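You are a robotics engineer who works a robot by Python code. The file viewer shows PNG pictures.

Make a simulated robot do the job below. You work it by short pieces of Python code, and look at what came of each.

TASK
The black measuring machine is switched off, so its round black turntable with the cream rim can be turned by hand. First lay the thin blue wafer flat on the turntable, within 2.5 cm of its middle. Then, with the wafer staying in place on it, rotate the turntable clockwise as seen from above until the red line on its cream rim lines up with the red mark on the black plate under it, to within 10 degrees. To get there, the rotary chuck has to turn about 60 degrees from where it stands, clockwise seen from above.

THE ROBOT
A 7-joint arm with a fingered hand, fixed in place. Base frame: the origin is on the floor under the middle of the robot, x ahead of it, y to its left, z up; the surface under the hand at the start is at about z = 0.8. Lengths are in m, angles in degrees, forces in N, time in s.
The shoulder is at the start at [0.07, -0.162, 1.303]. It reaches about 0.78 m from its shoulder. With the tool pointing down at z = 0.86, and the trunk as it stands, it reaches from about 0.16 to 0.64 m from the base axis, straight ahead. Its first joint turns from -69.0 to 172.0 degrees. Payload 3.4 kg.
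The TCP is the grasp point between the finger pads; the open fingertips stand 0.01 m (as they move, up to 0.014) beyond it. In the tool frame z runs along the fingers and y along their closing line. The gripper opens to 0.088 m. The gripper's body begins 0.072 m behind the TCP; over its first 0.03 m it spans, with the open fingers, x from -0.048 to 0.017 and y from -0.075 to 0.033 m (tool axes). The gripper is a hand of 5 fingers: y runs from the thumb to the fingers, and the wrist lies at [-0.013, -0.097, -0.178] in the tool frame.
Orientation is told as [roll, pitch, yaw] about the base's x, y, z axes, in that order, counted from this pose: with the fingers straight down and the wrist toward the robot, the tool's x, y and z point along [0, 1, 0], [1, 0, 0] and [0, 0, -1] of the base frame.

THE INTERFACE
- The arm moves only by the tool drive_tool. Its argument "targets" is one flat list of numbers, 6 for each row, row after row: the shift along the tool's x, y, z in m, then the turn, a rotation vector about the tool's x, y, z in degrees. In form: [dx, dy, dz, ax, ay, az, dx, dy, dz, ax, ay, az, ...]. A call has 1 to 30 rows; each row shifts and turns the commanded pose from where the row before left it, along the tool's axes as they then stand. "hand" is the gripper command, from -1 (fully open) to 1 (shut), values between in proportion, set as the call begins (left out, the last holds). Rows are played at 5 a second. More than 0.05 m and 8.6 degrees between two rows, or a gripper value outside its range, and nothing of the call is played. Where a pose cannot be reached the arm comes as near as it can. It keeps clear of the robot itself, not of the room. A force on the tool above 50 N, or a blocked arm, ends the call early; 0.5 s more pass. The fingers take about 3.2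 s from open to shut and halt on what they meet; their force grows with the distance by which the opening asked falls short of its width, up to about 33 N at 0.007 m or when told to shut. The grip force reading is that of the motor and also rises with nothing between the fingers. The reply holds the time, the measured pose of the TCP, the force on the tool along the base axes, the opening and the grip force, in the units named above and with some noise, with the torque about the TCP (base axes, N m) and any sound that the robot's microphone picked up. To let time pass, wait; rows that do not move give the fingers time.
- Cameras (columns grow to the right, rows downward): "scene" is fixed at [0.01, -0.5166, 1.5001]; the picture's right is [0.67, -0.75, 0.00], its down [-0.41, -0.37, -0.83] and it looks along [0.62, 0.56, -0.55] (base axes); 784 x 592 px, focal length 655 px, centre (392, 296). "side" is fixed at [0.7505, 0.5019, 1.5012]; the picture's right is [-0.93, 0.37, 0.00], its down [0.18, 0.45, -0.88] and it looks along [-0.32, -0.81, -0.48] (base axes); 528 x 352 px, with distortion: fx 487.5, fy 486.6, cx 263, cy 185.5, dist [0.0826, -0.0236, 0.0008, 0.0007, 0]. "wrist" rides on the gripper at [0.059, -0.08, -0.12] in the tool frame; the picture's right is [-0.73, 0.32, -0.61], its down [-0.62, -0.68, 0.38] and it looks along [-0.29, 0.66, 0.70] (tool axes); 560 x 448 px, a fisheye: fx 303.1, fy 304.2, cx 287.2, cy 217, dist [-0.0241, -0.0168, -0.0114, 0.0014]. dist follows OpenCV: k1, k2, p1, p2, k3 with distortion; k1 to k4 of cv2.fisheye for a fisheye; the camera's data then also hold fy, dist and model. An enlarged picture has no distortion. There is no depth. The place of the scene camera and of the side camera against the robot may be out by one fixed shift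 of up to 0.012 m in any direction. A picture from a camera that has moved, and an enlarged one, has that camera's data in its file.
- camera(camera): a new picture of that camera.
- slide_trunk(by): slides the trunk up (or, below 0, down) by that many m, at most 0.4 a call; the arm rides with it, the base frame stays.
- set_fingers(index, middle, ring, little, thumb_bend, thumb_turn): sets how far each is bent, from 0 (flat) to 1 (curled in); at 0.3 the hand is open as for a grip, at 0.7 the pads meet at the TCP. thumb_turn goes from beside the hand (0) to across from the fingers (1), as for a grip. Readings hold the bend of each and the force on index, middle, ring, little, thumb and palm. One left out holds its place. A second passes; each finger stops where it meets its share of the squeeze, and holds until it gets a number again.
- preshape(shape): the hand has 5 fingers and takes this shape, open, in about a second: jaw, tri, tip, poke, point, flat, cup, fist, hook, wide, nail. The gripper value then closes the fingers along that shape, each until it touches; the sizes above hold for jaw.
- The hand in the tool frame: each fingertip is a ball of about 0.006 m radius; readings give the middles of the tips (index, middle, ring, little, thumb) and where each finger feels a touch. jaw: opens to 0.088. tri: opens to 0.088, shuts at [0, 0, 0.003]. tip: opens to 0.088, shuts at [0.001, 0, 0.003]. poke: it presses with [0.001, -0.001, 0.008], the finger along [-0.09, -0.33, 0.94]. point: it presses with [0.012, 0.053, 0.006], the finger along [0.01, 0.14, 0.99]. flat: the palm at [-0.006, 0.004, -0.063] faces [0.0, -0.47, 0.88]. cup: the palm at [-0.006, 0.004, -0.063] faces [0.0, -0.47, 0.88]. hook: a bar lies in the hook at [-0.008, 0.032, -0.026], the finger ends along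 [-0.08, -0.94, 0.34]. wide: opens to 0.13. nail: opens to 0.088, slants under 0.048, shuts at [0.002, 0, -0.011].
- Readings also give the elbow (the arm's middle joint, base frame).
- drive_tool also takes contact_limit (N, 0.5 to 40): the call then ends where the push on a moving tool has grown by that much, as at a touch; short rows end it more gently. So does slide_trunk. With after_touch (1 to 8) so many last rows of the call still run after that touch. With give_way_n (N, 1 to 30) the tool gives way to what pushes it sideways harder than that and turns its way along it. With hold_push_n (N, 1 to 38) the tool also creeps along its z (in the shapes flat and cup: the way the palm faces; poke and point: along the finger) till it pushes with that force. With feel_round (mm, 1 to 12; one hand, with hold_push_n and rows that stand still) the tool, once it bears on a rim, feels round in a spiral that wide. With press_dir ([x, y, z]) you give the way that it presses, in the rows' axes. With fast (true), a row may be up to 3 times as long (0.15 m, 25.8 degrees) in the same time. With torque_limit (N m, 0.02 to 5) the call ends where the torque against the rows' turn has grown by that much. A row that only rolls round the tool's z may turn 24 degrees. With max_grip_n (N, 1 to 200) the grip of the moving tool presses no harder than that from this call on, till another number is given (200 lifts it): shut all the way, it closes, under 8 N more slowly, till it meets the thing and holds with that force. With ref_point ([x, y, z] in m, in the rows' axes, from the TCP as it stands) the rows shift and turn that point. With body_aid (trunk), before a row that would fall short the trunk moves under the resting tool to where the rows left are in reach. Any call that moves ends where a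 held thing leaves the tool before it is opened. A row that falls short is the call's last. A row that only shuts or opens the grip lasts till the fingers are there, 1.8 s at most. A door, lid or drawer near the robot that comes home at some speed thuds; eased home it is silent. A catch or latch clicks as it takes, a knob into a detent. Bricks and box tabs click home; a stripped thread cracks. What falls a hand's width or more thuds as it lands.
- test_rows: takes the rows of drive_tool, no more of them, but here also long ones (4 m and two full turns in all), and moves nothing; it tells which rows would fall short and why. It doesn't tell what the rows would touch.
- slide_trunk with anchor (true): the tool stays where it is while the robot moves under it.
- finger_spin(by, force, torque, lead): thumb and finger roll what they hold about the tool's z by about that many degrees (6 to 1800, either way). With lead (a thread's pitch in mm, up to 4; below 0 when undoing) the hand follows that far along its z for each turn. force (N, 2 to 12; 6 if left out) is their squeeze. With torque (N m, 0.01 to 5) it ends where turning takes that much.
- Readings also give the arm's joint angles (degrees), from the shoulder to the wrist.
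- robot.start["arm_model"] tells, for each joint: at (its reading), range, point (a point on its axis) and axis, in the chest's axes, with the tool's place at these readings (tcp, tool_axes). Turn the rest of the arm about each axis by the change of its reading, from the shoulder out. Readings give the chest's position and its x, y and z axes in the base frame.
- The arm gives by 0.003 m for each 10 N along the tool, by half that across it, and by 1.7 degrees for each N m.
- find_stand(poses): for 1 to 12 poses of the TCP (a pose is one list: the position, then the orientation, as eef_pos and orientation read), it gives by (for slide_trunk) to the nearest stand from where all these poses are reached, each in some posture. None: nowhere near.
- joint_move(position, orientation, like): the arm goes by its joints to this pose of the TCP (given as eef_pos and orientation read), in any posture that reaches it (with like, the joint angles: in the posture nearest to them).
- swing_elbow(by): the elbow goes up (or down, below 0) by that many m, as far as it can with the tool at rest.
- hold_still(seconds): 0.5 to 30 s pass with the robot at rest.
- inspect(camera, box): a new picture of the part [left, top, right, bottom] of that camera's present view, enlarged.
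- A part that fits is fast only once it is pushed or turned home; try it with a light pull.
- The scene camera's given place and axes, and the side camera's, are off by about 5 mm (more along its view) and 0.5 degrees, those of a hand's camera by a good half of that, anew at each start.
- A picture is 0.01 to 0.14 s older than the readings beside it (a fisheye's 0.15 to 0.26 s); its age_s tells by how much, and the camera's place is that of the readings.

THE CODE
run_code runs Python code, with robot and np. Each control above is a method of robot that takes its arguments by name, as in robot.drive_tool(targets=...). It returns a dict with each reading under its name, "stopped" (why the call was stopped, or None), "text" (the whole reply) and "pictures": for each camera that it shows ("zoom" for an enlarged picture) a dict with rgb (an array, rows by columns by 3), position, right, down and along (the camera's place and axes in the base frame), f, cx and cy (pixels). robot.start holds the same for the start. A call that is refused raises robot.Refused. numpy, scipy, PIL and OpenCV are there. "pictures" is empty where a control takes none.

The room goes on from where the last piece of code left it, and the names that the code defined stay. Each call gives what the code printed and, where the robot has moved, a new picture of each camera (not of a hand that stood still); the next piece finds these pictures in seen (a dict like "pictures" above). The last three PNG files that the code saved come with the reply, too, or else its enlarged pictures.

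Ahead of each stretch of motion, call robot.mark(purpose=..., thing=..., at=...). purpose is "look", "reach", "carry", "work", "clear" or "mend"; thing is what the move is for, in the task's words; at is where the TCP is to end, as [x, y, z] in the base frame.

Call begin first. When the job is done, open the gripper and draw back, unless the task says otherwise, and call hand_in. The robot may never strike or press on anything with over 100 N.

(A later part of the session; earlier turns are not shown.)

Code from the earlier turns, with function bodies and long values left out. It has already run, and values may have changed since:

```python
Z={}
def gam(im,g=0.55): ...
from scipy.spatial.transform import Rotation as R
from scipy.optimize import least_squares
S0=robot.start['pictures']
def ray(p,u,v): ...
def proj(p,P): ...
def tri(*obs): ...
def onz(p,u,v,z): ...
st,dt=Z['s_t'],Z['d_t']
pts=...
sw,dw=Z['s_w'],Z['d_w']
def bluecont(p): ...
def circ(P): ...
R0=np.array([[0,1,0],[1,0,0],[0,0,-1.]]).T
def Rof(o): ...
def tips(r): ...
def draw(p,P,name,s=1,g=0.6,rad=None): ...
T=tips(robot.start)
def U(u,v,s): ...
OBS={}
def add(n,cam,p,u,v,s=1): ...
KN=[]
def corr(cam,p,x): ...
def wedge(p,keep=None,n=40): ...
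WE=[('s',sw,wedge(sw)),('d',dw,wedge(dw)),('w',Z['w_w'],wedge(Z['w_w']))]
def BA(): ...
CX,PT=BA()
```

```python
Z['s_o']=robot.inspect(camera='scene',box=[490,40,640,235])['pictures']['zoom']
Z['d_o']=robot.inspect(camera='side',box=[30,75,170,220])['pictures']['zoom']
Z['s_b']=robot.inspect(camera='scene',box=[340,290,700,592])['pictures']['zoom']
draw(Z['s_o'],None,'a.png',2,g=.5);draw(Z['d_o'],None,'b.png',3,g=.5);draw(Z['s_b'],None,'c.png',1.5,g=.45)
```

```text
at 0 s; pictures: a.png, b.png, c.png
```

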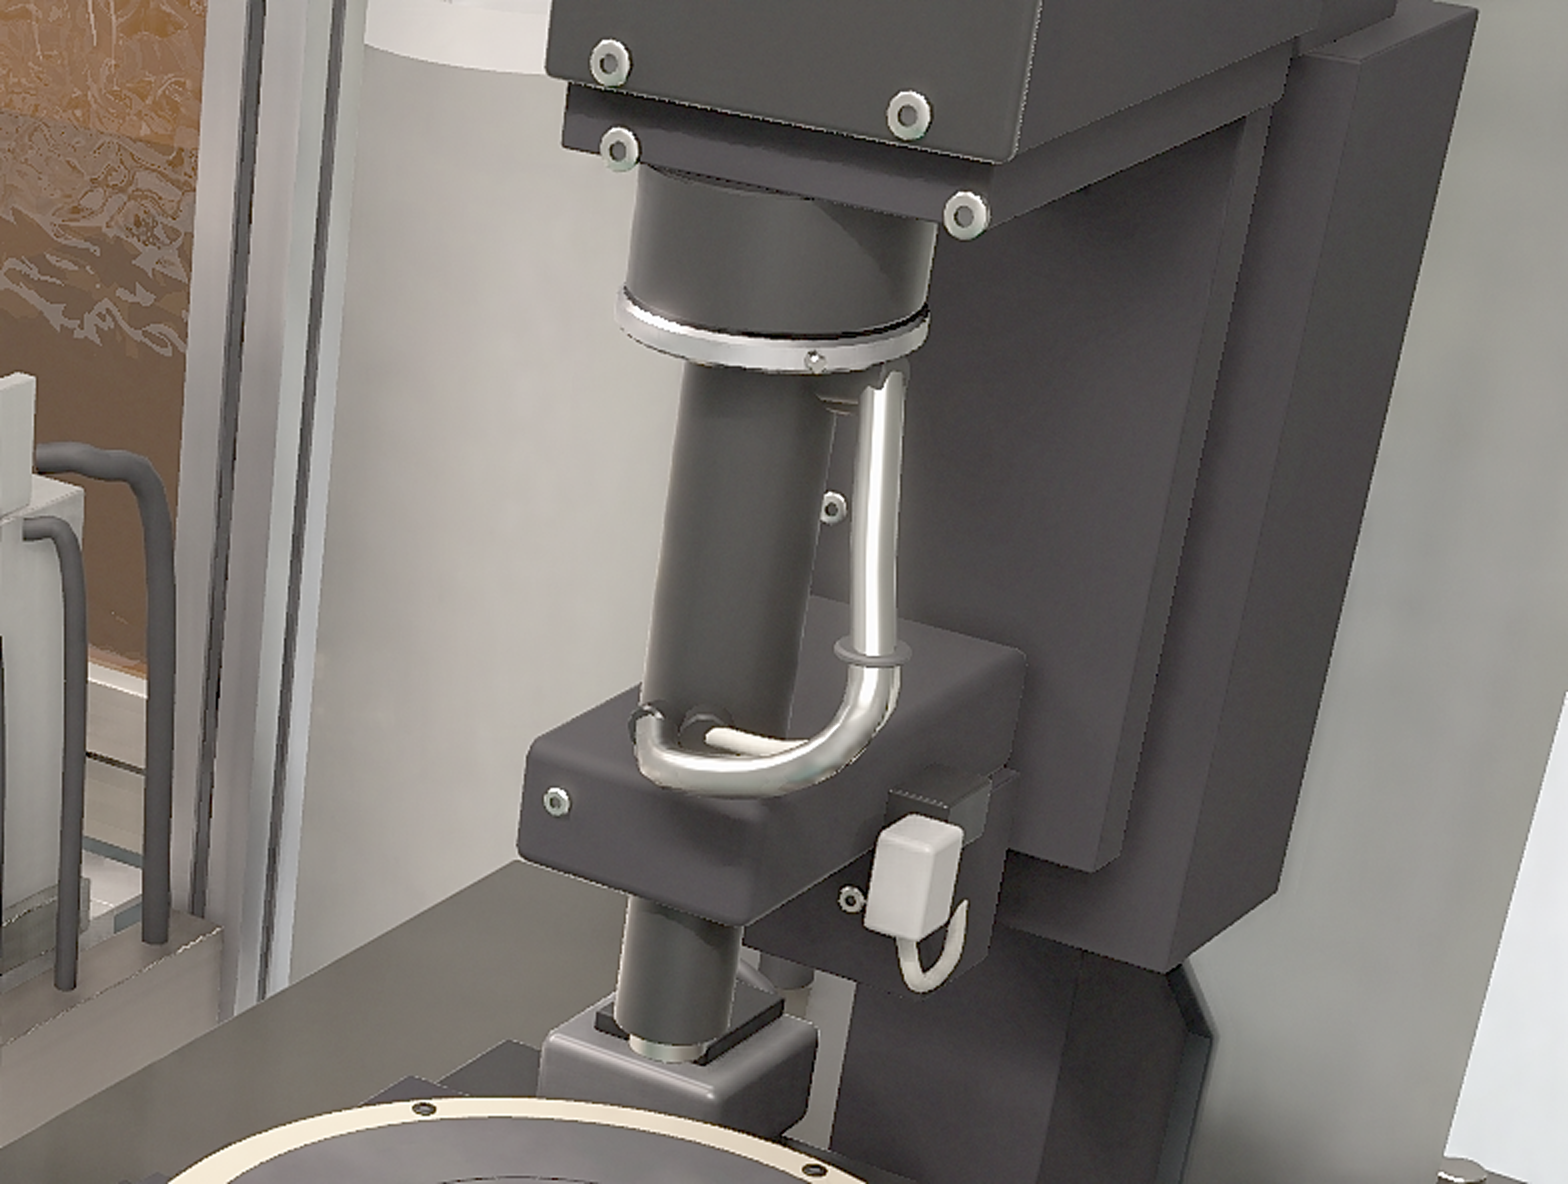

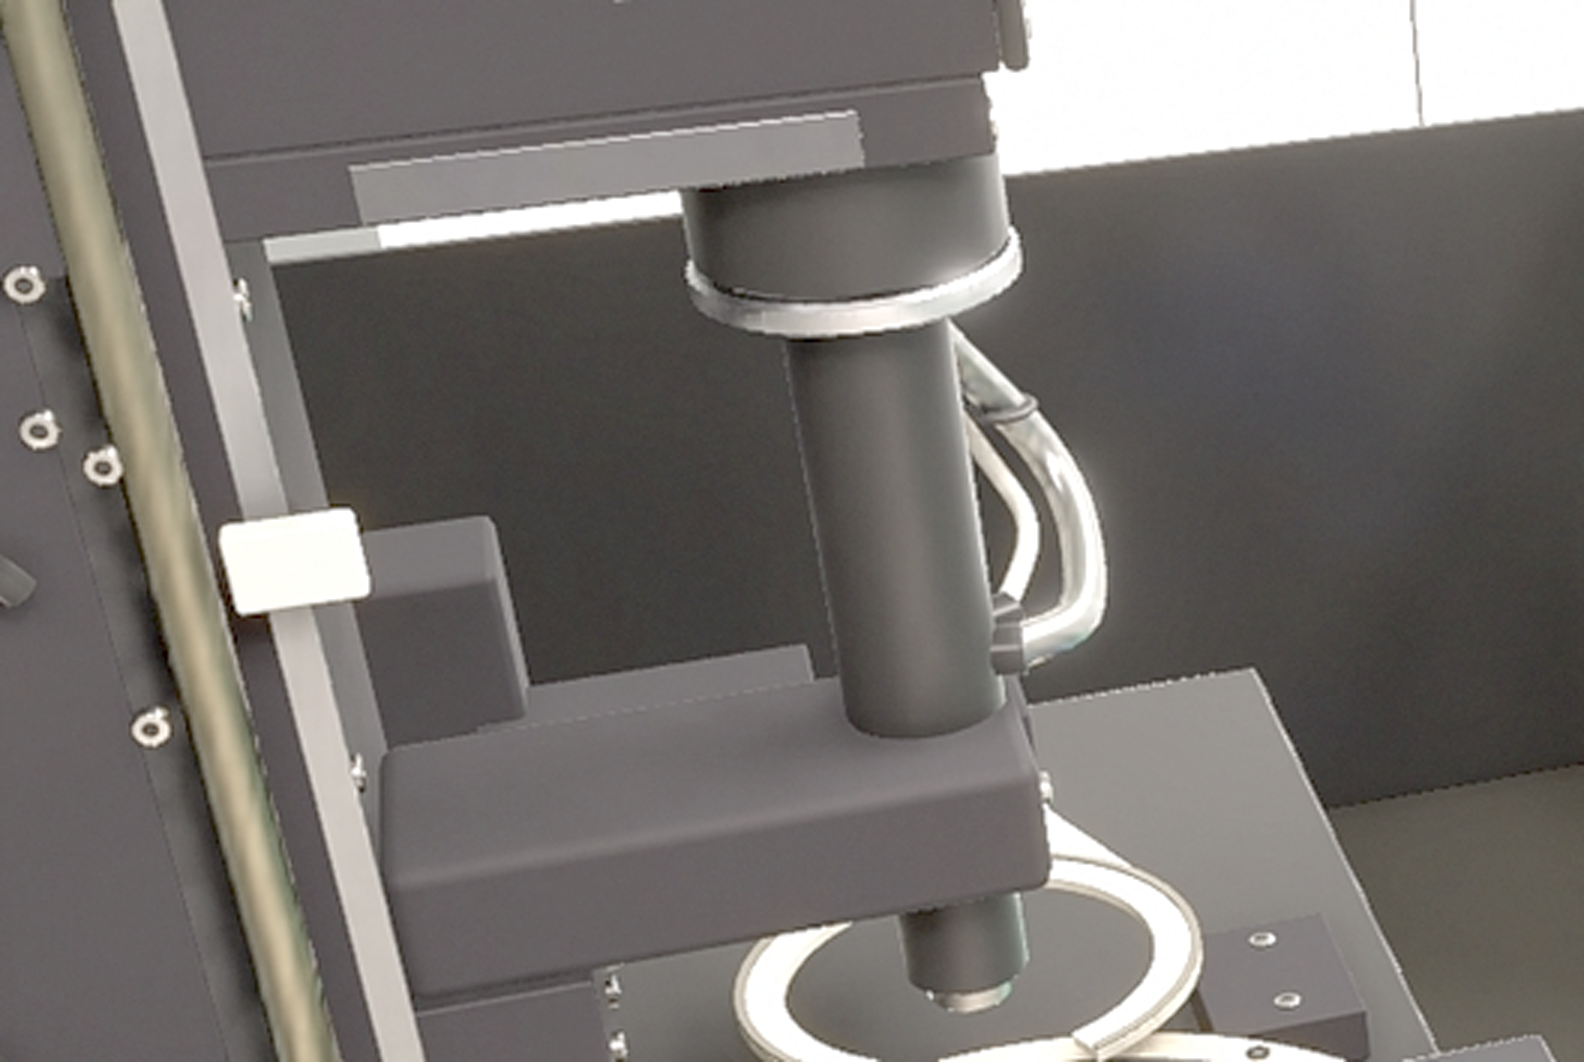

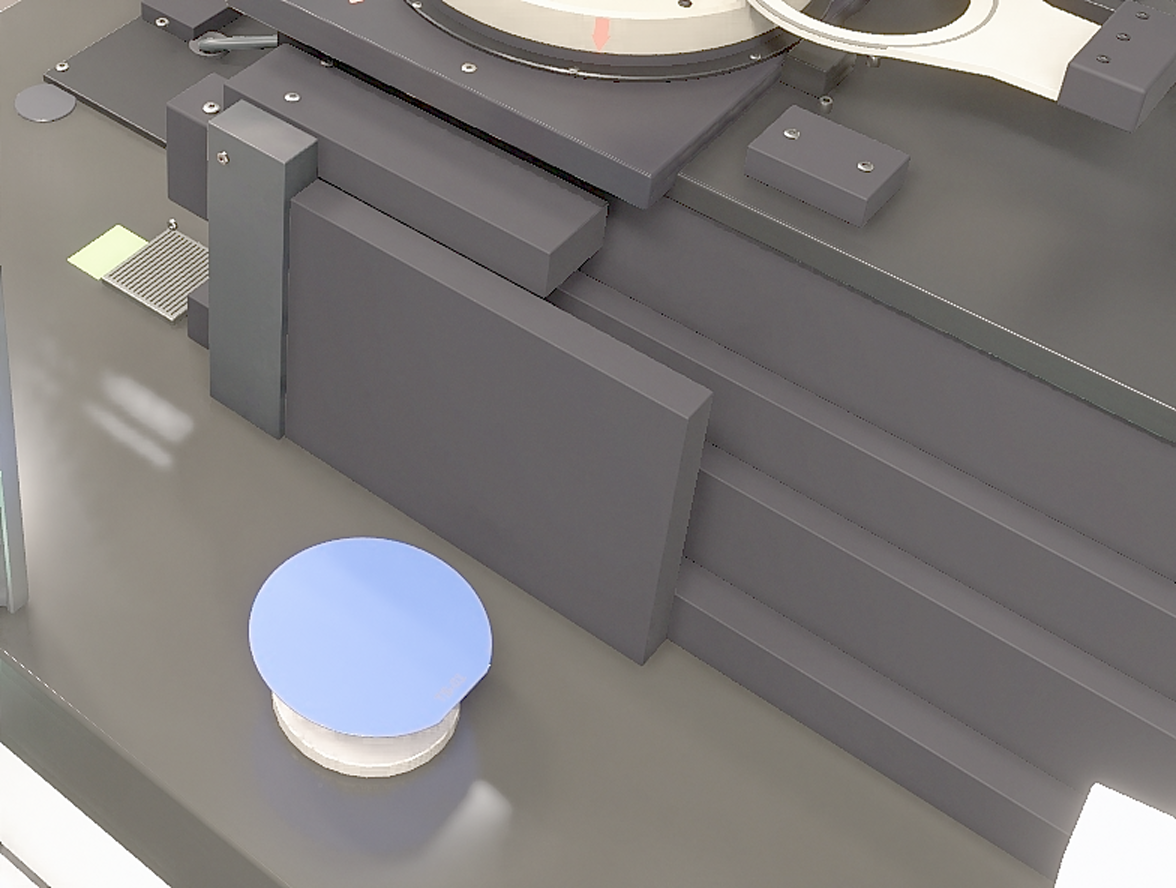

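```python
def C(cam,p): return corr(cam,p,CX)
so,do,sb=C('s',Z['s_o']),C('d',Z['d_o']),C('s',Z['s_b'])
def onax(p,u,v,ax,val):
    o,d=ray(p,u,v);return o+d*(val-o[ax])/d[ax]
for n,a,b in [('block bot FL',(518,857),(1047,884)),('block screw',(557,800),(1045,788)),('hose ring',(872,655),(1005,408)),('hose in',(648,722),(1020,645)),('hose knee',(660,765),(1080,620)),('box FL',(548,75),(1022,68)),('lens',(668,1046),(970,993)),('ring',(772,325),(853,275))]:
    print(n,*tri((so,*U(*a,2)),(do,*U(*b,3))))
print('block FR',onax(so,*U(745,925,2),0,0.692),onax(so,*U(758,808,2),0,0.692),'box FR',onax(so,*U(1010,160,2),0,0.665))
for n,a in [('wall bot R',(643,665)),('wall bot L',(287,437)),('pillar bot',(210,397)),('pillar bot R',(279,439)),('table edge',(10,655)),('table edge',(280,880))]:
    print(n,onz(sb,*U(*a,1.5),0.801))
x=onz(sb,*U(643,665,1.5),0.801)[0]
print('wall top',onax(sb,*U(688,418,1.5),0,x),'pillar top',onax(sb,*U(285,163,1.5),0,x-.003))
print('plate corner',onz(sb,*U(652,178,1.5),1.018))
sc=C('s',S0['scene']);sd=C('d',S0['side'])
print('door', *tri((sc,693,557),(sd,266,100)), onz(sd,256,216,0.801))
TC=np.mean([PT['s1'],PT['s4'],PT['s3'],PT['s6']],0);print('TC',TC,[np.linalg.norm(PT[k]-TC) for k in('s1','s2','s3','s4','s6')])
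stc=C('s',st);dtc=C('d',dt)
print('fork',tri((stc,538,333),(dtc,257,118))[0],onz(stc,534,350,1.057))
for a in [(118,255),(153,255),(372,400),(372,407),(343,254),(424,254)]: print(a,np.linalg.norm(onz(stc,*a,TC[2])-TC))
ang=lambda P:np.degrees(np.arctan2(P[1]-TC[1],P[0]-TC[0]))%360
print('mark',ang(PT['mark_tip']),ang(PT['mark_tail']),'line',ang(onz(stc,373,408,TC[2]-.003)),[ang(PT[k]) for k in('s1','s2','s3','s4','s6')])
print(robot.find_stand(poses=[[0.4415,-0.215,0.843,0,0,0],[0.4415,-0.215,1.1,0,0,0],[0.645,-0.13,1.06,0,0,0]])['text'])
```

```text
block bot FL [ 0.6973 -0.1237  1.1535] [0.00029123949786090153, 0.00029123949786089763]
block screw [ 0.6944 -0.1326  1.1695] [8.019938020959487e-05, 8.01993802095311e-05]
hose ring [ 0.6856 -0.2004  1.2207] [0.0001965492229764897, 0.00019654922297663308]
hose in [ 0.6937 -0.1513  1.1916] [3.5660237441901286e-05, 3.566023744168414e-05]
hose knee [ 0.6806 -0.1623  1.1896] [5.387951901551726e-05, 5.387951901570239e-05]
box FL [ 0.6819 -0.1194  1.3136] [0.00034461910956785566, 0.0003446191095684355]
lens [ 0.7131 -0.1558  1.1142] [6.360799575397883e-06, 6.360799575370091e-06]
ring [ 0.7129 -0.1561  1.2679] [0.00041299027252441646, 0.00041299027252453876]
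block FR [ 0.692  -0.1798  1.1569] [ 0.692  -0.1787  1.1817] box FR [ 0.665  -0.22    1.3185]
wall bot R [ 0.5341 -0.2996  0.801 ]
wall bot L [ 0.5334 -0.0992  0.801 ]
pillar bot [ 0.5284 -0.053   0.801 ]
pillar bot R [ 0.5298 -0.0972  0.801 ]
table edge [ 0.3548 -0.0928  0.801 ]
table edge [ 0.353 -0.248  0.801]
wall top [ 0.5341 -0.2985  0.9491] pillar top [ 0.5311 -0.0952  0.97  ]
plate corner [ 0.5737 -0.2484  1.018 ]
door [ 0.3427 -0.497   1.1237] [0.011104203342695535, 0.011104203342695717] [ 0.3671 -0.5322  0.801 ]
TC [ 0.7059 -0.1413  1.0495] [np.float64(0.09319756750934204), np.float64(0.09314021000983161), np.float64(0.09291348260617853), np.float64(0.0930250557746535), np.float64(0.09274066583285301)]
fork [ 0.6843 -0.2179  1.057 ] [ 0.6735 -0.2225  1.057 ]
(118, 255) 0.10059589821418502
(153, 255) 0.08727639611179484
(372, 400) 0.10093288742017148
(372, 407) 0.10533671303642711
(343, 254) 0.014937288923778535
(424, 254) 0.016104985993281515
mark 149.485770210639 150.76514405200635 line 210.58306083444032 [np.float64(171.9754050015391), np.float64(112.00773362439254), np.float64(51.900099733181065), np.float64(351.9138643497015), np.float64(231.96136105783478)]
by: 0.0
at 0 s; pictures: scene, wrist, side
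```

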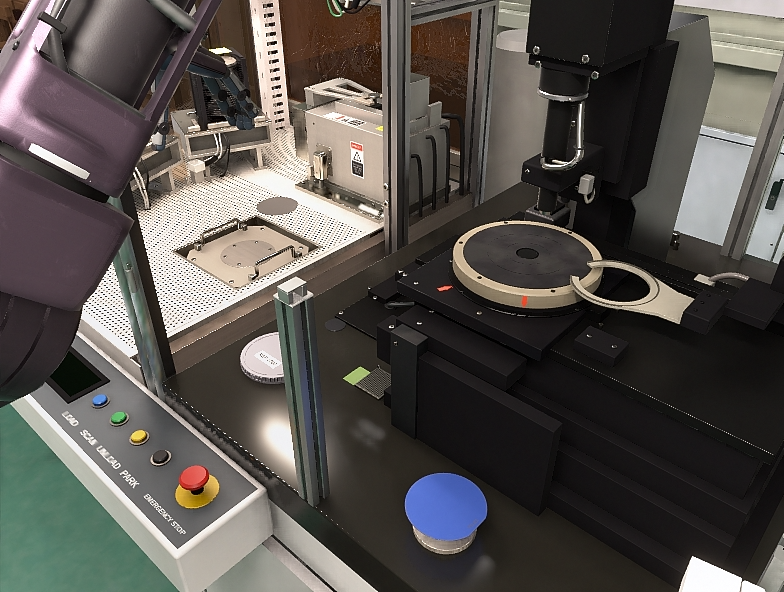

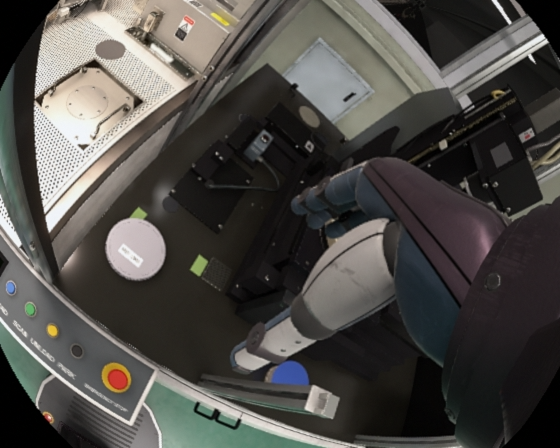

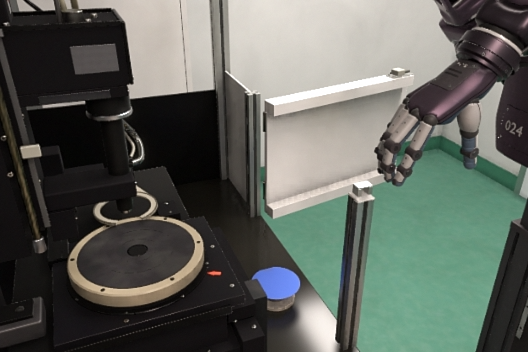

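```python
from scipy.interpolate import CubicSpline, PchipInterpolator
last=robot.start
def rows_from(poses,p0=None,o0=None):
    p=np.array(last['eef_pos'] if p0 is None else p0,float);M=Rof(last['orientation'] if o0 is None else o0);out=[]
    for q in poses:
        q=np.array(q,float);M2=Rof(q[3:])
        out+=list(M.T@(q[:3]-p))+list(R.from_matrix(M.T@M2).as_rotvec(degrees=True));p=q[:3];M=M2
    return [float(a) for a in out]
def path(way,step=0.04,rstep=6,start=None,ease=True):
    W=np.array([list(last['eef_pos'])+list(last['orientation']) if start is None else start]+way,float)
    cost=lambda D:np.maximum(np.linalg.norm(D[:,:3],axis=1)/step,np.linalg.norm(D[:,3:],axis=1)/rstep)
    s=np.r_[0,np.cumsum(cost(np.diff(W,axis=0)))]
    f=PchipInterpolator(s,W);ss=np.linspace(0,s[-1],600);L=np.r_[0,np.cumsum(cost(np.diff(f(ss),axis=0)))]
    n=max(1,int(np.ceil(L[-1])))
    while True:
        i=np.arange(n);v=np.minimum(1,np.minimum(i+1,n-i)/3.) if ease else np.ones(n)
        if v.sum()>=L[-1]:break
        n+=1
    return f(np.interp(np.cumsum(v)/v.sum()*L[-1],L,ss))
def show(r):
    print({k:r.get(k) for k in r if k not in('text','pictures','chest axes','arm_model')})
def go(poses,**kw):
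    global last
    last=robot.drive_tool(targets=rows_from(poses),**kw);print(last['text']);return last
P1=path([[0.425,-0.06,1.215,0,0,0],[0.438,-0.17,1.14,0,0,0],[0.440,-0.214,1.01,0,0,0],[0.4415,-0.216,0.875,0,0,0]])
print(P1[:,:3])
print(robot.test_rows(targets=rows_from(list(P1)+[[0.4415,-0.216,0.84,0,0,0],[0.4415,-0.216,1.0,0,0,0],[0.48,-0.2,1.09,0,0,0],[0.58,-0.15,1.08,0,0,0],[0.65,-0.135,1.055,0,-4,0],[0.55,-0.135,1.06,0,-20,0]]))['text'])
```

```text
[[ 0.3926  0.0933  1.2445]
 [ 0.3989  0.0682  1.2429]
 [ 0.4077  0.0307  1.2378]
 [ 0.4156 -0.0065  1.2299]
 [ 0.4224 -0.0434  1.22  ]
 [ 0.4278 -0.0798  1.2077]
 [ 0.4323 -0.114   1.1899]
 [ 0.4359 -0.1453  1.1672]
 [ 0.4381 -0.171   1.1384]
 [ 0.4389 -0.1894  1.1043]
 [ 0.4394 -0.2033  1.068 ]
 [ 0.4398 -0.2122  1.0302]
 [ 0.4402 -0.2145  0.9915]
 [ 0.4407 -0.2153  0.9527]
 [ 0.4411 -0.2158  0.9138]
 [ 0.4414 -0.216   0.8879]
 [ 0.4415 -0.216   0.875 ]]
would fall short: row 18 (row 18: joint 5 at its end (1 is at the shoulder); short by 0.018 m and 0.0 degrees; another posture of the arm reaches the last pose; with body_aid the robot looks for a place from which the rows are in reach)
fingertips at the last pose, as now bent (base frame): [[0.596, -0.129, 1.075], [0.597, -0.143, 1.074], [0.596, -0.157, 1.077], [0.589, -0.17, 1.092], [0.503, -0.134, 1.042]]
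at 0 s; pictures: scene, wrist, side
```

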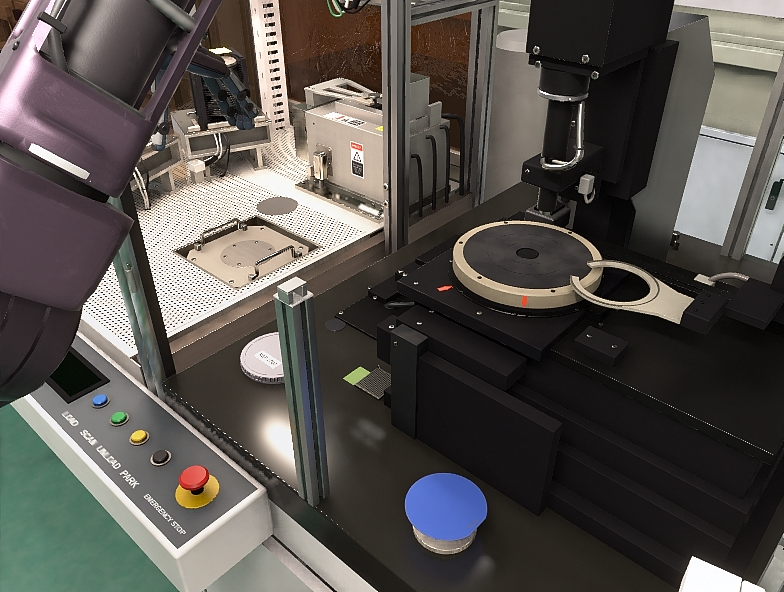

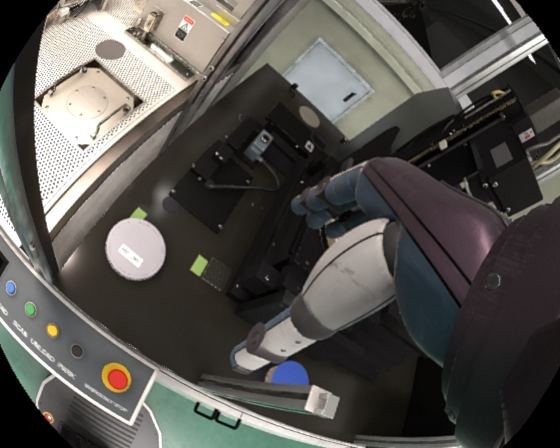

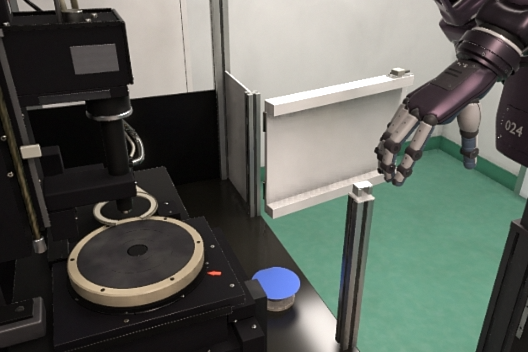

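```python
AM=robot.start['arm_model'];Q0=np.array(AM['at']);AP=np.array(AM['point']);AX=np.array(AM['axis']);RG=np.array(AM['range'])
def fk(q,ch=1.3032):
    M=np.eye(3);t=np.array([-0.0007,-0.0007,ch]);J=[]
    for i in range(7):
        J.append(M@AP[i]+t)
        Ri=R.from_rotvec(AX[i]/np.linalg.norm(AX[i])*np.radians(q[i]-Q0[i])).as_matrix()
        t=t+M@(AP[i]-Ri@AP[i]);M=M@Ri
    return M@np.array(AM['tcp'])+t,M@np.array(AM['tool_axes']).T,np.array(J)
def ik(pose,q0,ch=1.3032,ey=None,w=1e-4):
    def f(q):
        p,M,J=fk(q,ch)
        e=np.r_[(p-pose[:3])*10,R.from_matrix(M@Rof(pose[3:]).T).as_rotvec()*3,(q-q0)*w]
        return e if ey is None else np.r_[e,(J[3][1]-ey)*.5]
    r=least_squares(f,np.clip(q0,RG[:,0]+.1,RG[:,1]-.1),bounds=(RG[:,0],RG[:,1]))
    return r.x,np.linalg.norm(r.fun[:6])
q=Q0
for p in list(P1)+[np.array([0.4415,-0.216,0.84,0,0,0])]:
    q,e=ik(p,q);print(p[:3],q.round(0),round(e,3),fk(q)[2][3])
for yaw in (0,15,-15):
  for ey in(-0.2,-0.25,-0.3,-0.35,-0.4):
    q2,e=ik(np.array([0.4415,-0.216,0.84,0,0,yaw]),np.array([60,30,-110,95,-90,30,-40.]),ey=ey,w=1e-6);print(yaw,ey,q2.round(0),round(e,3),fk(q2)[2][3])
for ey in(-0.2,-0.25,-0.3,-0.35):
    q2,e=ik(np.array([0.645,-0.135,1.06,0,0,0]),np.array([60,30,-110,95,-90,30,-40.]),ey=ey,w=1e-6);print('place',ey,q2.round(0),round(e,3),fk(q2)[2][3])
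```

```text
[0.3926 0.0933 1.2445] [ 136.    5. -107.  116.  -89.   72.  -71.] 0.0 [ 0.2906 -0.1632  1.52  ]
[0.3989 0.0682 1.2429] [ 136.   10. -108.  119.  -91.   71.  -72.] 0.0 [ 0.2905 -0.1879  1.5185]
[0.4077 0.0307 1.2378] [ 136.   17. -111.  124.  -94.   70.  -74.] 0.0 [ 0.2884 -0.2248  1.5129]
[ 0.4156 -0.0065  1.2299] [ 135.   24. -114.  128.  -97.   69.  -76.] 0.0 [ 0.2837 -0.2611  1.5035]
[ 0.4224 -0.0434  1.22  ] [ 135.   31. -118.  131. -101.   68.  -79.] 0.0 [ 0.2759 -0.2966  1.4906]
[ 0.4278 -0.0798  1.2077] [ 134.   38. -121.  133. -105.   66.  -83.] 0.0 [ 0.2648 -0.3305  1.4743]
[ 0.4323 -0.114   1.1899] [ 133.   44. -125.  134. -110.   65.  -87.] 0.0 [ 0.2529 -0.3605  1.4541]
[ 0.4359 -0.1453  1.1672] [ 131.   50. -129.  135. -115.   63.  -90.] 0.0 [ 0.2409 -0.3856  1.4313]
[ 0.4381 -0.171   1.1384] [ 128.   55. -133.  135. -122.   61.  -92.] 0.0 [ 0.2316 -0.4041  1.4076]
[ 0.4389 -0.1894  1.1043] [ 124.   59. -136.  134. -130.   59.  -92.] 0.0 [ 0.2279 -0.4151  1.3848]
[ 0.4394 -0.2033  1.068 ] [ 118.   60. -138.  132. -138.   56.  -90.] 0.0 [ 0.228  -0.4209  1.3634]
[ 0.4398 -0.2122  1.0302] [ 111.   61. -139.  130. -146.   54.  -87.] 0.0 [ 0.2331 -0.4217  1.3427]
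[ 0.4402 -0.2145  0.9915] [ 103.   59. -138.  126. -154.   52.  -83.] 0.0 [ 0.244  -0.4169  1.3212]
[ 0.4407 -0.2153  0.9527] [  95.   57. -137.  121. -161.   50.  -78.] 0.0 [ 0.2548 -0.4097  1.2978]
[ 0.4411 -0.2158  0.9138] [  74.   59. -118.  116. -164.   51.  -86.] 0.0 [ 0.2369 -0.4149  1.2421]
[ 0.4414 -0.216   0.8879] [  45.   60.  -85.  111. -164.   53. -102.] 0.0 [ 0.1979 -0.4147  1.179 ]
[ 0.4415 -0.216   0.875 ] [  28.   56.  -64.  109. -164.   54. -114.] 0.0 [ 0.1705 -0.4048  1.1399]
[ 0.4415 -0.216   0.84  ] [   4.   39.  -28.  102. -164.   55. -144.] 0.045 [ 0.1129 -0.3451  1.0571]
0 -0.2 [  -0.   30.  -16.  102. -164.   58. -157.] 0.054 [ 0.0957 -0.3097  1.0321]
0 -0.25 [   1.   33.  -20.  102. -164.   57. -153.] 0.049 [ 0.1003 -0.3214  1.0393]
0 -0.3 [   3.   36.  -24.  102. -164.   56. -148.] 0.046 [ 0.1063 -0.3338  1.0481]
0 -0.35 [   5.   39.  -28.  102. -164.   55. -144.] 0.045 [ 0.1134 -0.3459  1.0578]
0 -0.4 [   7.   42.  -33.  102. -164.   54. -139.] 0.046 [ 0.1205 -0.3558  1.067 ]
15 -0.2 [   2.   35.  -19.  100. -151.   52. -172.] 0.005 [ 0.1026 -0.3324  1.0466]
15 -0.25 [   2.   35.  -19.  100. -151.   52. -172.] 0.003 [ 0.1026 -0.3326  1.0467]
15 -0.3 [   2.   35.  -19.  100. -151.   52. -172.] 0.001 [ 0.1027 -0.3329  1.0469]
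15 -0.35 [   4.   40.  -25.  100. -151.   49. -166.] 0.0 [ 0.1108 -0.35    1.0605]
15 -0.4 [  25.   55.  -62.  100. -157.   38. -135.] 0.0 [ 0.1641 -0.4     1.1293]
-15 -0.2 [  80.   39. -141.  102. -164.   55.  -51.] 0.155 [ 0.3123 -0.3421  1.2379]
-15 -0.25 [  79.   40. -138.  102. -164.   55.  -53.] 0.154 [ 0.3072 -0.3473  1.2337]
-15 -0.3 [  77.   42. -136.  102. -164.   55.  -56.] 0.153 [ 0.3024 -0.3518  1.2298]
-15 -0.35 [  76.   43. -134.  102. -164.   55.  -58.] 0.153 [ 0.298  -0.3557  1.2261]
-15 -0.4 [  75.   44. -132.  102. -164.   56.  -59.] 0.153 [ 0.2939 -0.3591  1.2227]
place -0.2 [ 111.   19. -147.   76.  -97.   27. -109.] 0.001 [ 0.3554 -0.2461  1.3863]
place -0.25 [ 110.   20. -145.   76.  -98.   28. -110.] 0.0 [ 0.355  -0.25    1.3833]
place -0.3 [  93.   31. -109.   76. -116.   50. -120.] 0.0 [ 0.3462 -0.3     1.3082]
place -0.35 [  82.   33.  -90.   76. -124.   59. -127.] 0.001 [ 0.3406 -0.3062  1.2662]
at 0 s; pictures: none, as the robot has not moved
```

```python
WC=np.array([0.4415,-0.2204,0.842])
for yaw in(20,25,30):
    g=WC+Rof([0,0,yaw])@[0.0045,0,0]
    P1=path([[0.425,-0.06,1.215,0,0,yaw*.45],[0.438,-0.17,1.14,0,0,yaw*.8],[g[0],-0.214,1.01,0,0,yaw],[g[0],g[1],0.875,0,0,yaw]])
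    q=Q0
    rest=[[g[0],g[1],0.84,0,0,yaw],[g[0],g[1],1.0,0,0,yaw],[0.48,-0.2,1.09,0,0,yaw*.7],[0.58,-0.15,1.08,0,0,5],[0.65,-0.135,1.055,0,-4,0],[0.55,-0.135,1.06,0,-20,0]]
    for i,p in enumerate(list(P1)+rest):
        q,e=ik(np.array(p),q)
        if i>15 or i%4==0:print(np.array(p),q.round(0),round(e,3),fk(q)[2][3])
    print(robot.test_rows(targets=rows_from(list(P1)+rest))['text'])
dh=C('d',Z['d_h']);E=np.array(robot.start['eef_pos'])
for n,uv,y in [('idx PIP cap',(467,465),.125),('idx DIP cap',(414,558),.121),('idx MCP',(533,275),.116),('mid PIP',(351,427),.104),('mid MCP',(460,240),.097)]:
    print(n,R0.T@(onax(dh,*U(*uv,2),1,y)-E))
sh=C('s',Z['s_h'])
for n,uv,y in [('idx PIP',(484,298),.112),('lit PIP',(556,298),.061),('ring PIP',(574,287),.074),('lit MCP',(497,208),.066)]:
    print(n,R0.T@(onax(sh,*uv,1,y)-E))
```

```text
[0.3926 0.0933 1.2445 0.0891 0.     0.5428] [ 136.    6. -107.  116.  -89.   71.  -71.] 0.0 [ 0.2909 -0.1644  1.5197]
[ 0.4224 -0.0434  1.22    0.0016  0.      8.0211] [ 134.   34. -117.  131. -102.   64.  -88.] 0.0 [ 0.2732 -0.3121  1.4815]
[ 0.4381 -0.171   1.1384  0.      0.     16.0838] [ 127.   61. -132.  133. -117.   51. -115.] 0.0 [ 0.2127 -0.4223  1.3901]
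[ 0.44   -0.2145  0.9915  0.      0.     20.    ] [ 101.   65. -135.  122. -147.   35. -111.] 0.0 [ 0.2184 -0.4331  1.3129]
[ 0.44   -0.2162  0.875   0.      0.     20.    ] [  64.   60. -111.  106. -164.   31. -108.] 0.0 [ 0.2226 -0.4173  1.2187]
[ 0.44   -0.2162  0.84    0.      0.     20.    ] [  50.   58.  -97.   99. -164.   29. -115.] 0.0 [ 0.2097 -0.4091  1.1805]
[ 0.44   -0.2162  1.      0.      0.     20.    ] [  69.   72.  -93.  123. -136.   46. -132.] 0.0 [ 0.1841 -0.4458  1.2569]
[ 0.48 -0.2   1.09  0.    0.   14.  ] [  81.   66.  -87.  122. -123.   61. -131.] 0.0 [ 0.2168 -0.4333  1.282 ]
[ 0.58 -0.15  1.08  0.    0.    5.  ] [  82.   45.  -87.   98. -126.   64. -125.] 0.0 [ 0.3039 -0.3611  1.2708]
[ 0.65  -0.135  1.055  0.    -4.     0.   ] [  79.   34.  -88.   78. -131.   58. -124.] 0.0 [ 0.3365 -0.31    1.2539]
[  0.55   -0.135   1.06    0.    -20.      0.   ] [  76.   49.  -96.  117. -164.   68.  -92.] 0.0 [ 0.2839 -0.3779  1.2474]
every row is in reach
fingertips at the last pose, as now bent (base frame): [[0.596, -0.128, 1.075], [0.597, -0.142, 1.074], [0.596, -0.156, 1.077], [0.589, -0.169, 1.092], [0.503, -0.133, 1.042]]
[0.3926 0.0933 1.2445 0.0891 0.     0.7008] [ 136.    6. -107.  116.  -89.   71.  -71.] 0.0 [ 0.291  -0.1647  1.5196]
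[ 0.4224 -0.0434  1.22    0.0016  0.     10.0276] [ 133.   35. -117.  131. -102.   63.  -90.] 0.0 [ 0.2725 -0.3158  1.4791]
[ 0.438  -0.171   1.1384  0.      0.     20.1042] [ 127.   62. -132.  132. -115.   49. -122.] 0.0 [ 0.2091 -0.4254  1.3865]
[ 0.4396 -0.2146  0.9915  0.      0.     25.    ] [ 101.   66. -135.  120. -142.   31. -120.] 0.0 [ 0.2148 -0.4351  1.3122]
[ 0.4396 -0.2163  0.875   0.      0.     25.    ] [  69.   60. -118.  104. -164.   25. -109.] 0.0 [ 0.2298 -0.4161  1.2289]
[ 0.4396 -0.2163  0.84    0.      0.     25.    ] [  56.   58. -105.   98. -164.   24. -115.] 0.0 [ 0.2203 -0.4087  1.1929]
[ 0.4396 -0.2163  1.      0.      0.     25.    ] [  78.   72. -103.  121. -133.   40. -137.] 0.0 [ 0.1875 -0.4463  1.2706]
[ 0.48 -0.2   1.09  0.    0.   17.5 ] [  89.   67.  -97.  121. -120.   55. -134.] 0.0 [ 0.2163 -0.4344  1.2987]
[ 0.58 -0.15  1.08  0.    0.    5.  ] [  88.   45.  -96.   98. -124.   60. -122.] 0.0 [ 0.3062 -0.3607  1.2913]
[ 0.65  -0.135  1.055  0.    -4.     0.   ] [  84.   34.  -96.   78. -128.   54. -121.] 0.0 [ 0.3395 -0.3095  1.2722]
[  0.55   -0.135   1.06    0.    -20.      0.   ] [  76.   49.  -96.  117. -164.   68.  -92.] 0.0 [ 0.284  -0.3779  1.2478]
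every row is in reach
fingertips at the last pose, as now bent (base frame): [[0.596, -0.128, 1.075], [0.597, -0.142, 1.074], [0.596, -0.156, 1.077], [0.589, -0.169, 1.092], [0.503, -0.133, 1.042]]
[0.3926 0.0933 1.2445 0.0891 0.     0.8588] [ 136.    6. -107.  116.  -89.   71.  -71.] 0.0 [ 0.2911 -0.165   1.5195]
[ 0.4224 -0.0434  1.22    0.0016  0.     12.034 ] [ 133.   35. -117.  131. -102.   62.  -93.] 0.0 [ 0.2718 -0.3194  1.4767]
[ 0.438  -0.171   1.1384  0.      0.     24.1244] [ 127.   63. -131.  131. -112.   47. -129.] 0.0 [ 0.2061 -0.428   1.3832]
[ 0.4393 -0.2146  0.9915  0.      0.     30.    ] [ 101.   66. -134.  119. -136.   28. -130.] 0.0 [ 0.2127 -0.4362  1.3124]
[ 0.4393 -0.2165  0.875   0.      0.     30.    ] [  71.   60. -120.  103. -161.   21. -115.] 0.0 [ 0.232  -0.4158  1.2332]
[ 0.4393 -0.2165  0.84    0.      0.     30.    ] [  61.   57. -112.   96. -164.   18. -116.] 0.0 [ 0.23   -0.407   1.2034]
[ 0.4393 -0.2165  1.      0.      0.     30.    ] [  86.   71. -113.  120. -128.   35. -143.] 0.0 [ 0.1919 -0.4456  1.2842]
[ 0.48 -0.2   1.09  0.    0.   21.  ] [  98.   67. -107.  120. -117.   50. -137.] 0.0 [ 0.2165 -0.4341  1.3152]
[ 0.58 -0.15  1.08  0.    0.    5.  ] [  94.   44. -104.   98. -122.   56. -119.] 0.0 [ 0.3085 -0.3582  1.3118]
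[ 0.65  -0.135  1.055  0.    -4.     0.   ] [  89.   33. -104.   78. -125.   50. -117.] 0.0 [ 0.3424 -0.3069  1.2902]
[  0.55   -0.135   1.06    0.    -20.      0.   ] [  79.   49. -100.  117. -164.   67.  -90.] 0.0 [ 0.287  -0.377   1.2568]
every row is in reach
fingertips at the last pose, as now bent (base frame): [[0.596, -0.128, 1.075], [0.597, -0.142, 1.074], [0.596, -0.156, 1.077], [0.589, -0.169, 1.092], [0.503, -0.134, 1.042]]
idx PIP cap [ 0.0192  0.0412 -0.0341]
idx DIP cap [ 0.0152  0.047  -0.0132]
idx MCP [ 0.0102  0.0253 -0.0672]
mid PIP [-0.0018  0.0531 -0.0352]
mid MCP [-0.0088  0.028  -0.068 ]
idx PIP [ 0.0062  0.0412 -0.0295]
lit PIP [-0.0448  0.0297 -0.0423]
ring PIP [-0.0318  0.0452 -0.0392]
lit MCP [-0.0398  0.0185 -0.0672]
at 0 s; pictures: scene, wrist, side
```

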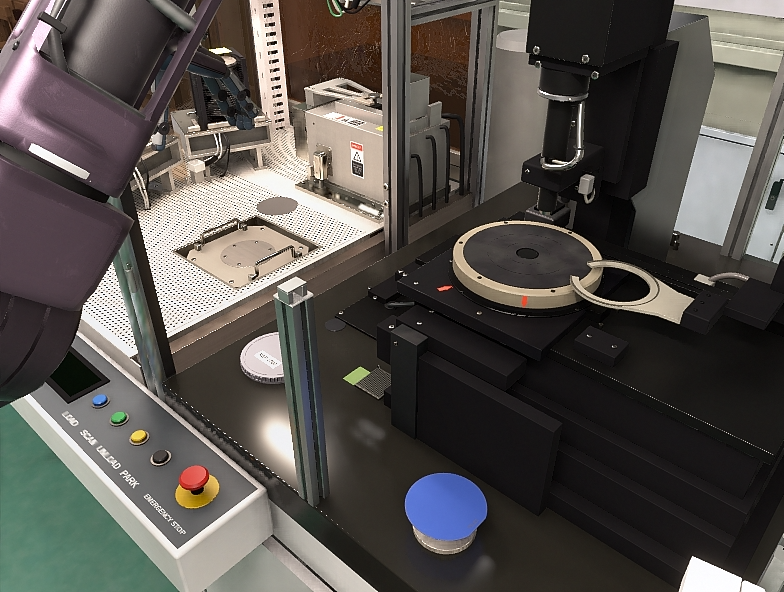

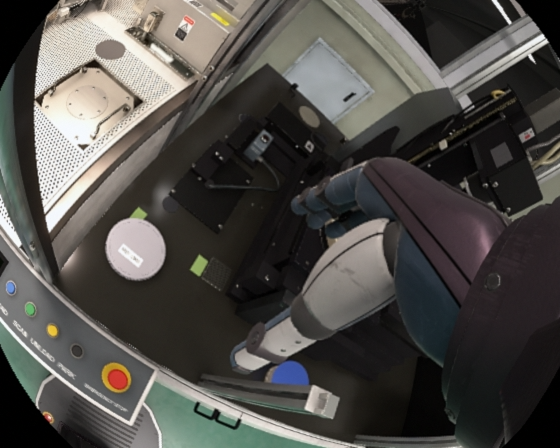

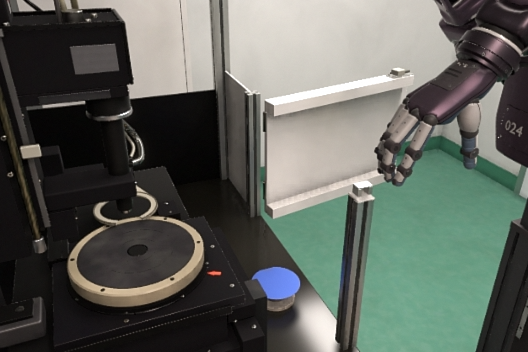

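```python
YAW=30
g=WC+Rof([0,0,YAW])@[0.0045,0,0]
robot.mark(purpose='reach',thing='thin blue wafer',at=[float(g[0]),float(g[1]),0.841])
last=robot.preshape(shape='wide');print(last['text'])
P1=path([[0.425,-0.06,1.215,0,0,YAW*.45],[0.436,-0.17,1.14,0,0,YAW*.8],[0.438,-0.214,1.01,0,0,YAW],[g[0],g[1],0.868,0,0,YAW]])
r=go(P1,hand=-0.82)
```

```text
t: 0.9
eef_pos: [0.3894, 0.1059, 1.2445]
orientation: [0.1, 0.0, -0.1]
ft_force: [0.9, 0.0, -0.3]
wrist_torque: [-0.01, 0.0, 0.0]
opening: 0.1194
grasp_force: 0.0
shape: wide
bend: [0.12, 0.16, 0.15, 0.04, 0.0, 1.0]
finger forces: [0.0, 0.0, 0.0, 0.0, 0.0, 0.0]
fingertips: [[0.0052, 0.0694, -0.0089], [-0.0087, 0.0701, -0.0098], [-0.022, 0.0685, -0.0119], [-0.0361, 0.0621, -0.0278], [-0.0015, -0.0698, -0.0122]]
joint angles: [136.0, 2.8, -105.9, 114.4, -88.0, 72.2, -69.8]
elbow: [0.2898, -0.1469, 1.5192]
trunk travel left (down, up): [-0.789, 0.151]
chest position: [-0.0007, -0.0007, 1.3032]
chest axes: [[1.0, 0.0, -0.0006], [0.0, 1.0, 0.0006], [0.0006, -0.0006, 1.0]]
t: 5.5
eef_pos: [0.4384, -0.2157, 0.8707]
orientation: [-0.1, -0.1, 30.1]
ft_force: [0.1, 0.1, 0.3]
wrist_torque: [0.02, -0.04, 0.01]
opening: 0.1194
grasp_force: 0.1
shape: wide
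bend: [0.19, 0.2, 0.17, 0.08, 0.0, 1.0]
finger forces: [0.1, 0.0, 0.0, 0.0, 0.0, 0.0]
fingertips: [[0.0051, 0.0651, -0.0086], [-0.0088, 0.065, -0.0056], [-0.023, 0.0647, -0.0097], [-0.0369, 0.0607, -0.0264], [0.0001, -0.0666, -0.0075]]
joint angles: [59.6, 61.5, -104.6, 102.8, -152.7, 23.7, -129.4]
elbow: [0.2131, -0.4188, 1.2122]
joints allow a turn about the tool's z of: [20.0, -20.0]
trunk travel left (down, up): [-0.789, 0.151]
chest position: [0.0011, -0.0029, 1.3043]
chest axes: [[1.0, 0.0, -0.0005], [0.0, 1.0, 0.002], [0.0005, -0.002, 1.0]]
at 6 s; pictures: scene, wrist, side
```

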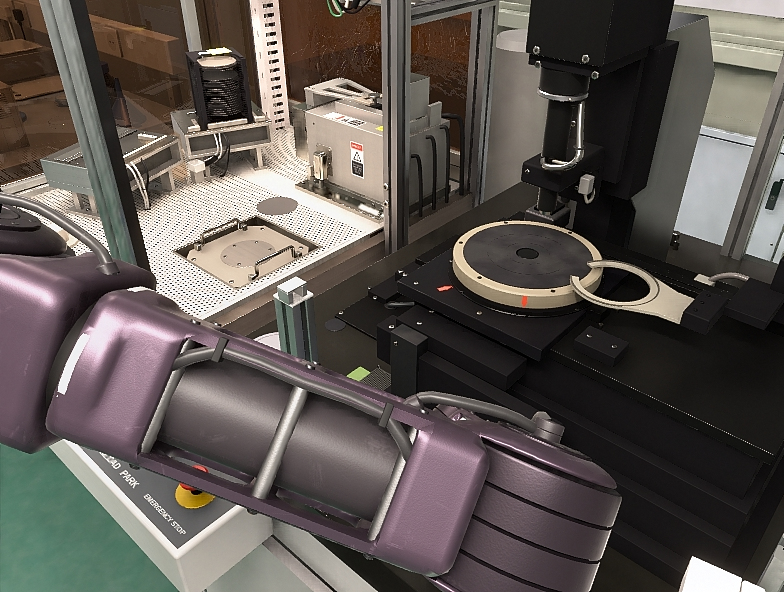

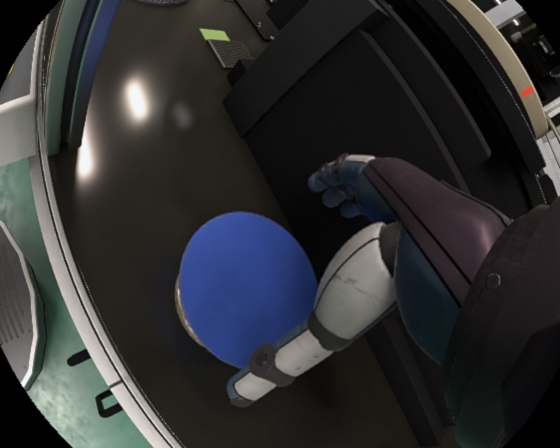

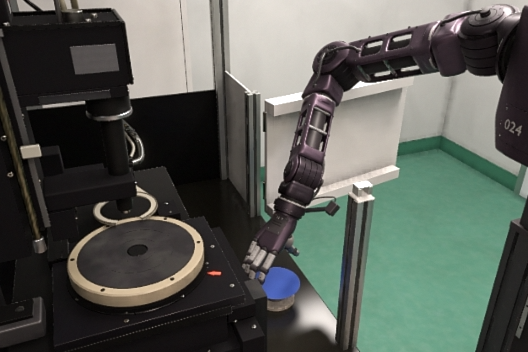

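```python
H1=last;T1=tips(last);print(T1)
Z['w2']=robot.inspect(camera='wrist',box=[160,150,380,415])['pictures']['zoom']
Z['d2']=robot.inspect(camera='side',box=[225,235,325,315])['pictures']['zoom']
Z['w2g']=robot.inspect(camera='wrist',box=[185,10,285,100])['pictures']['zoom']
th=np.radians(np.arange(0,360,15));ring=lambda c,r:np.array(c)+r*np.c_[np.cos(th),np.sin(th),0*th]
draw(C('w',Z['w2']),T1,'a.png',2,rad=.006);draw(C('d',Z['d2']),T1,'b.png',2,rad=.006);draw(C('w',Z['w2g']),np.array([PT['g1'],PT['g2']]),'c.png',1)
for z in (0.838,0.84,0.842,0.844):
    print(z,circ(np.array([onz(C('w',Z['w2']),u,v,z) for u,v in bluecont(Z['w2'])[::3]])))
```

```text
[[ 0.4921 -0.1786  0.8794]
 [ 0.499  -0.1907  0.8764]
 [ 0.5059 -0.2031  0.8806]
 [ 0.5094 -0.2172  0.8973]
 [ 0.3807 -0.249   0.8781]]
0.838 (array([ 0.442 , -0.2186,  0.0503]), np.float64(0.00024302822444855973))
0.84 (array([ 0.4406, -0.2183,  0.0497]), np.float64(0.00024072562902512085))
0.842 (array([ 0.4392, -0.2181,  0.049 ]), np.float64(0.00023821860436601394))
0.844 (array([ 0.4379, -0.2179,  0.0483]), np.float64(0.00023505900383042483))
at 6 s; pictures: a.png, b.png, c.png
```

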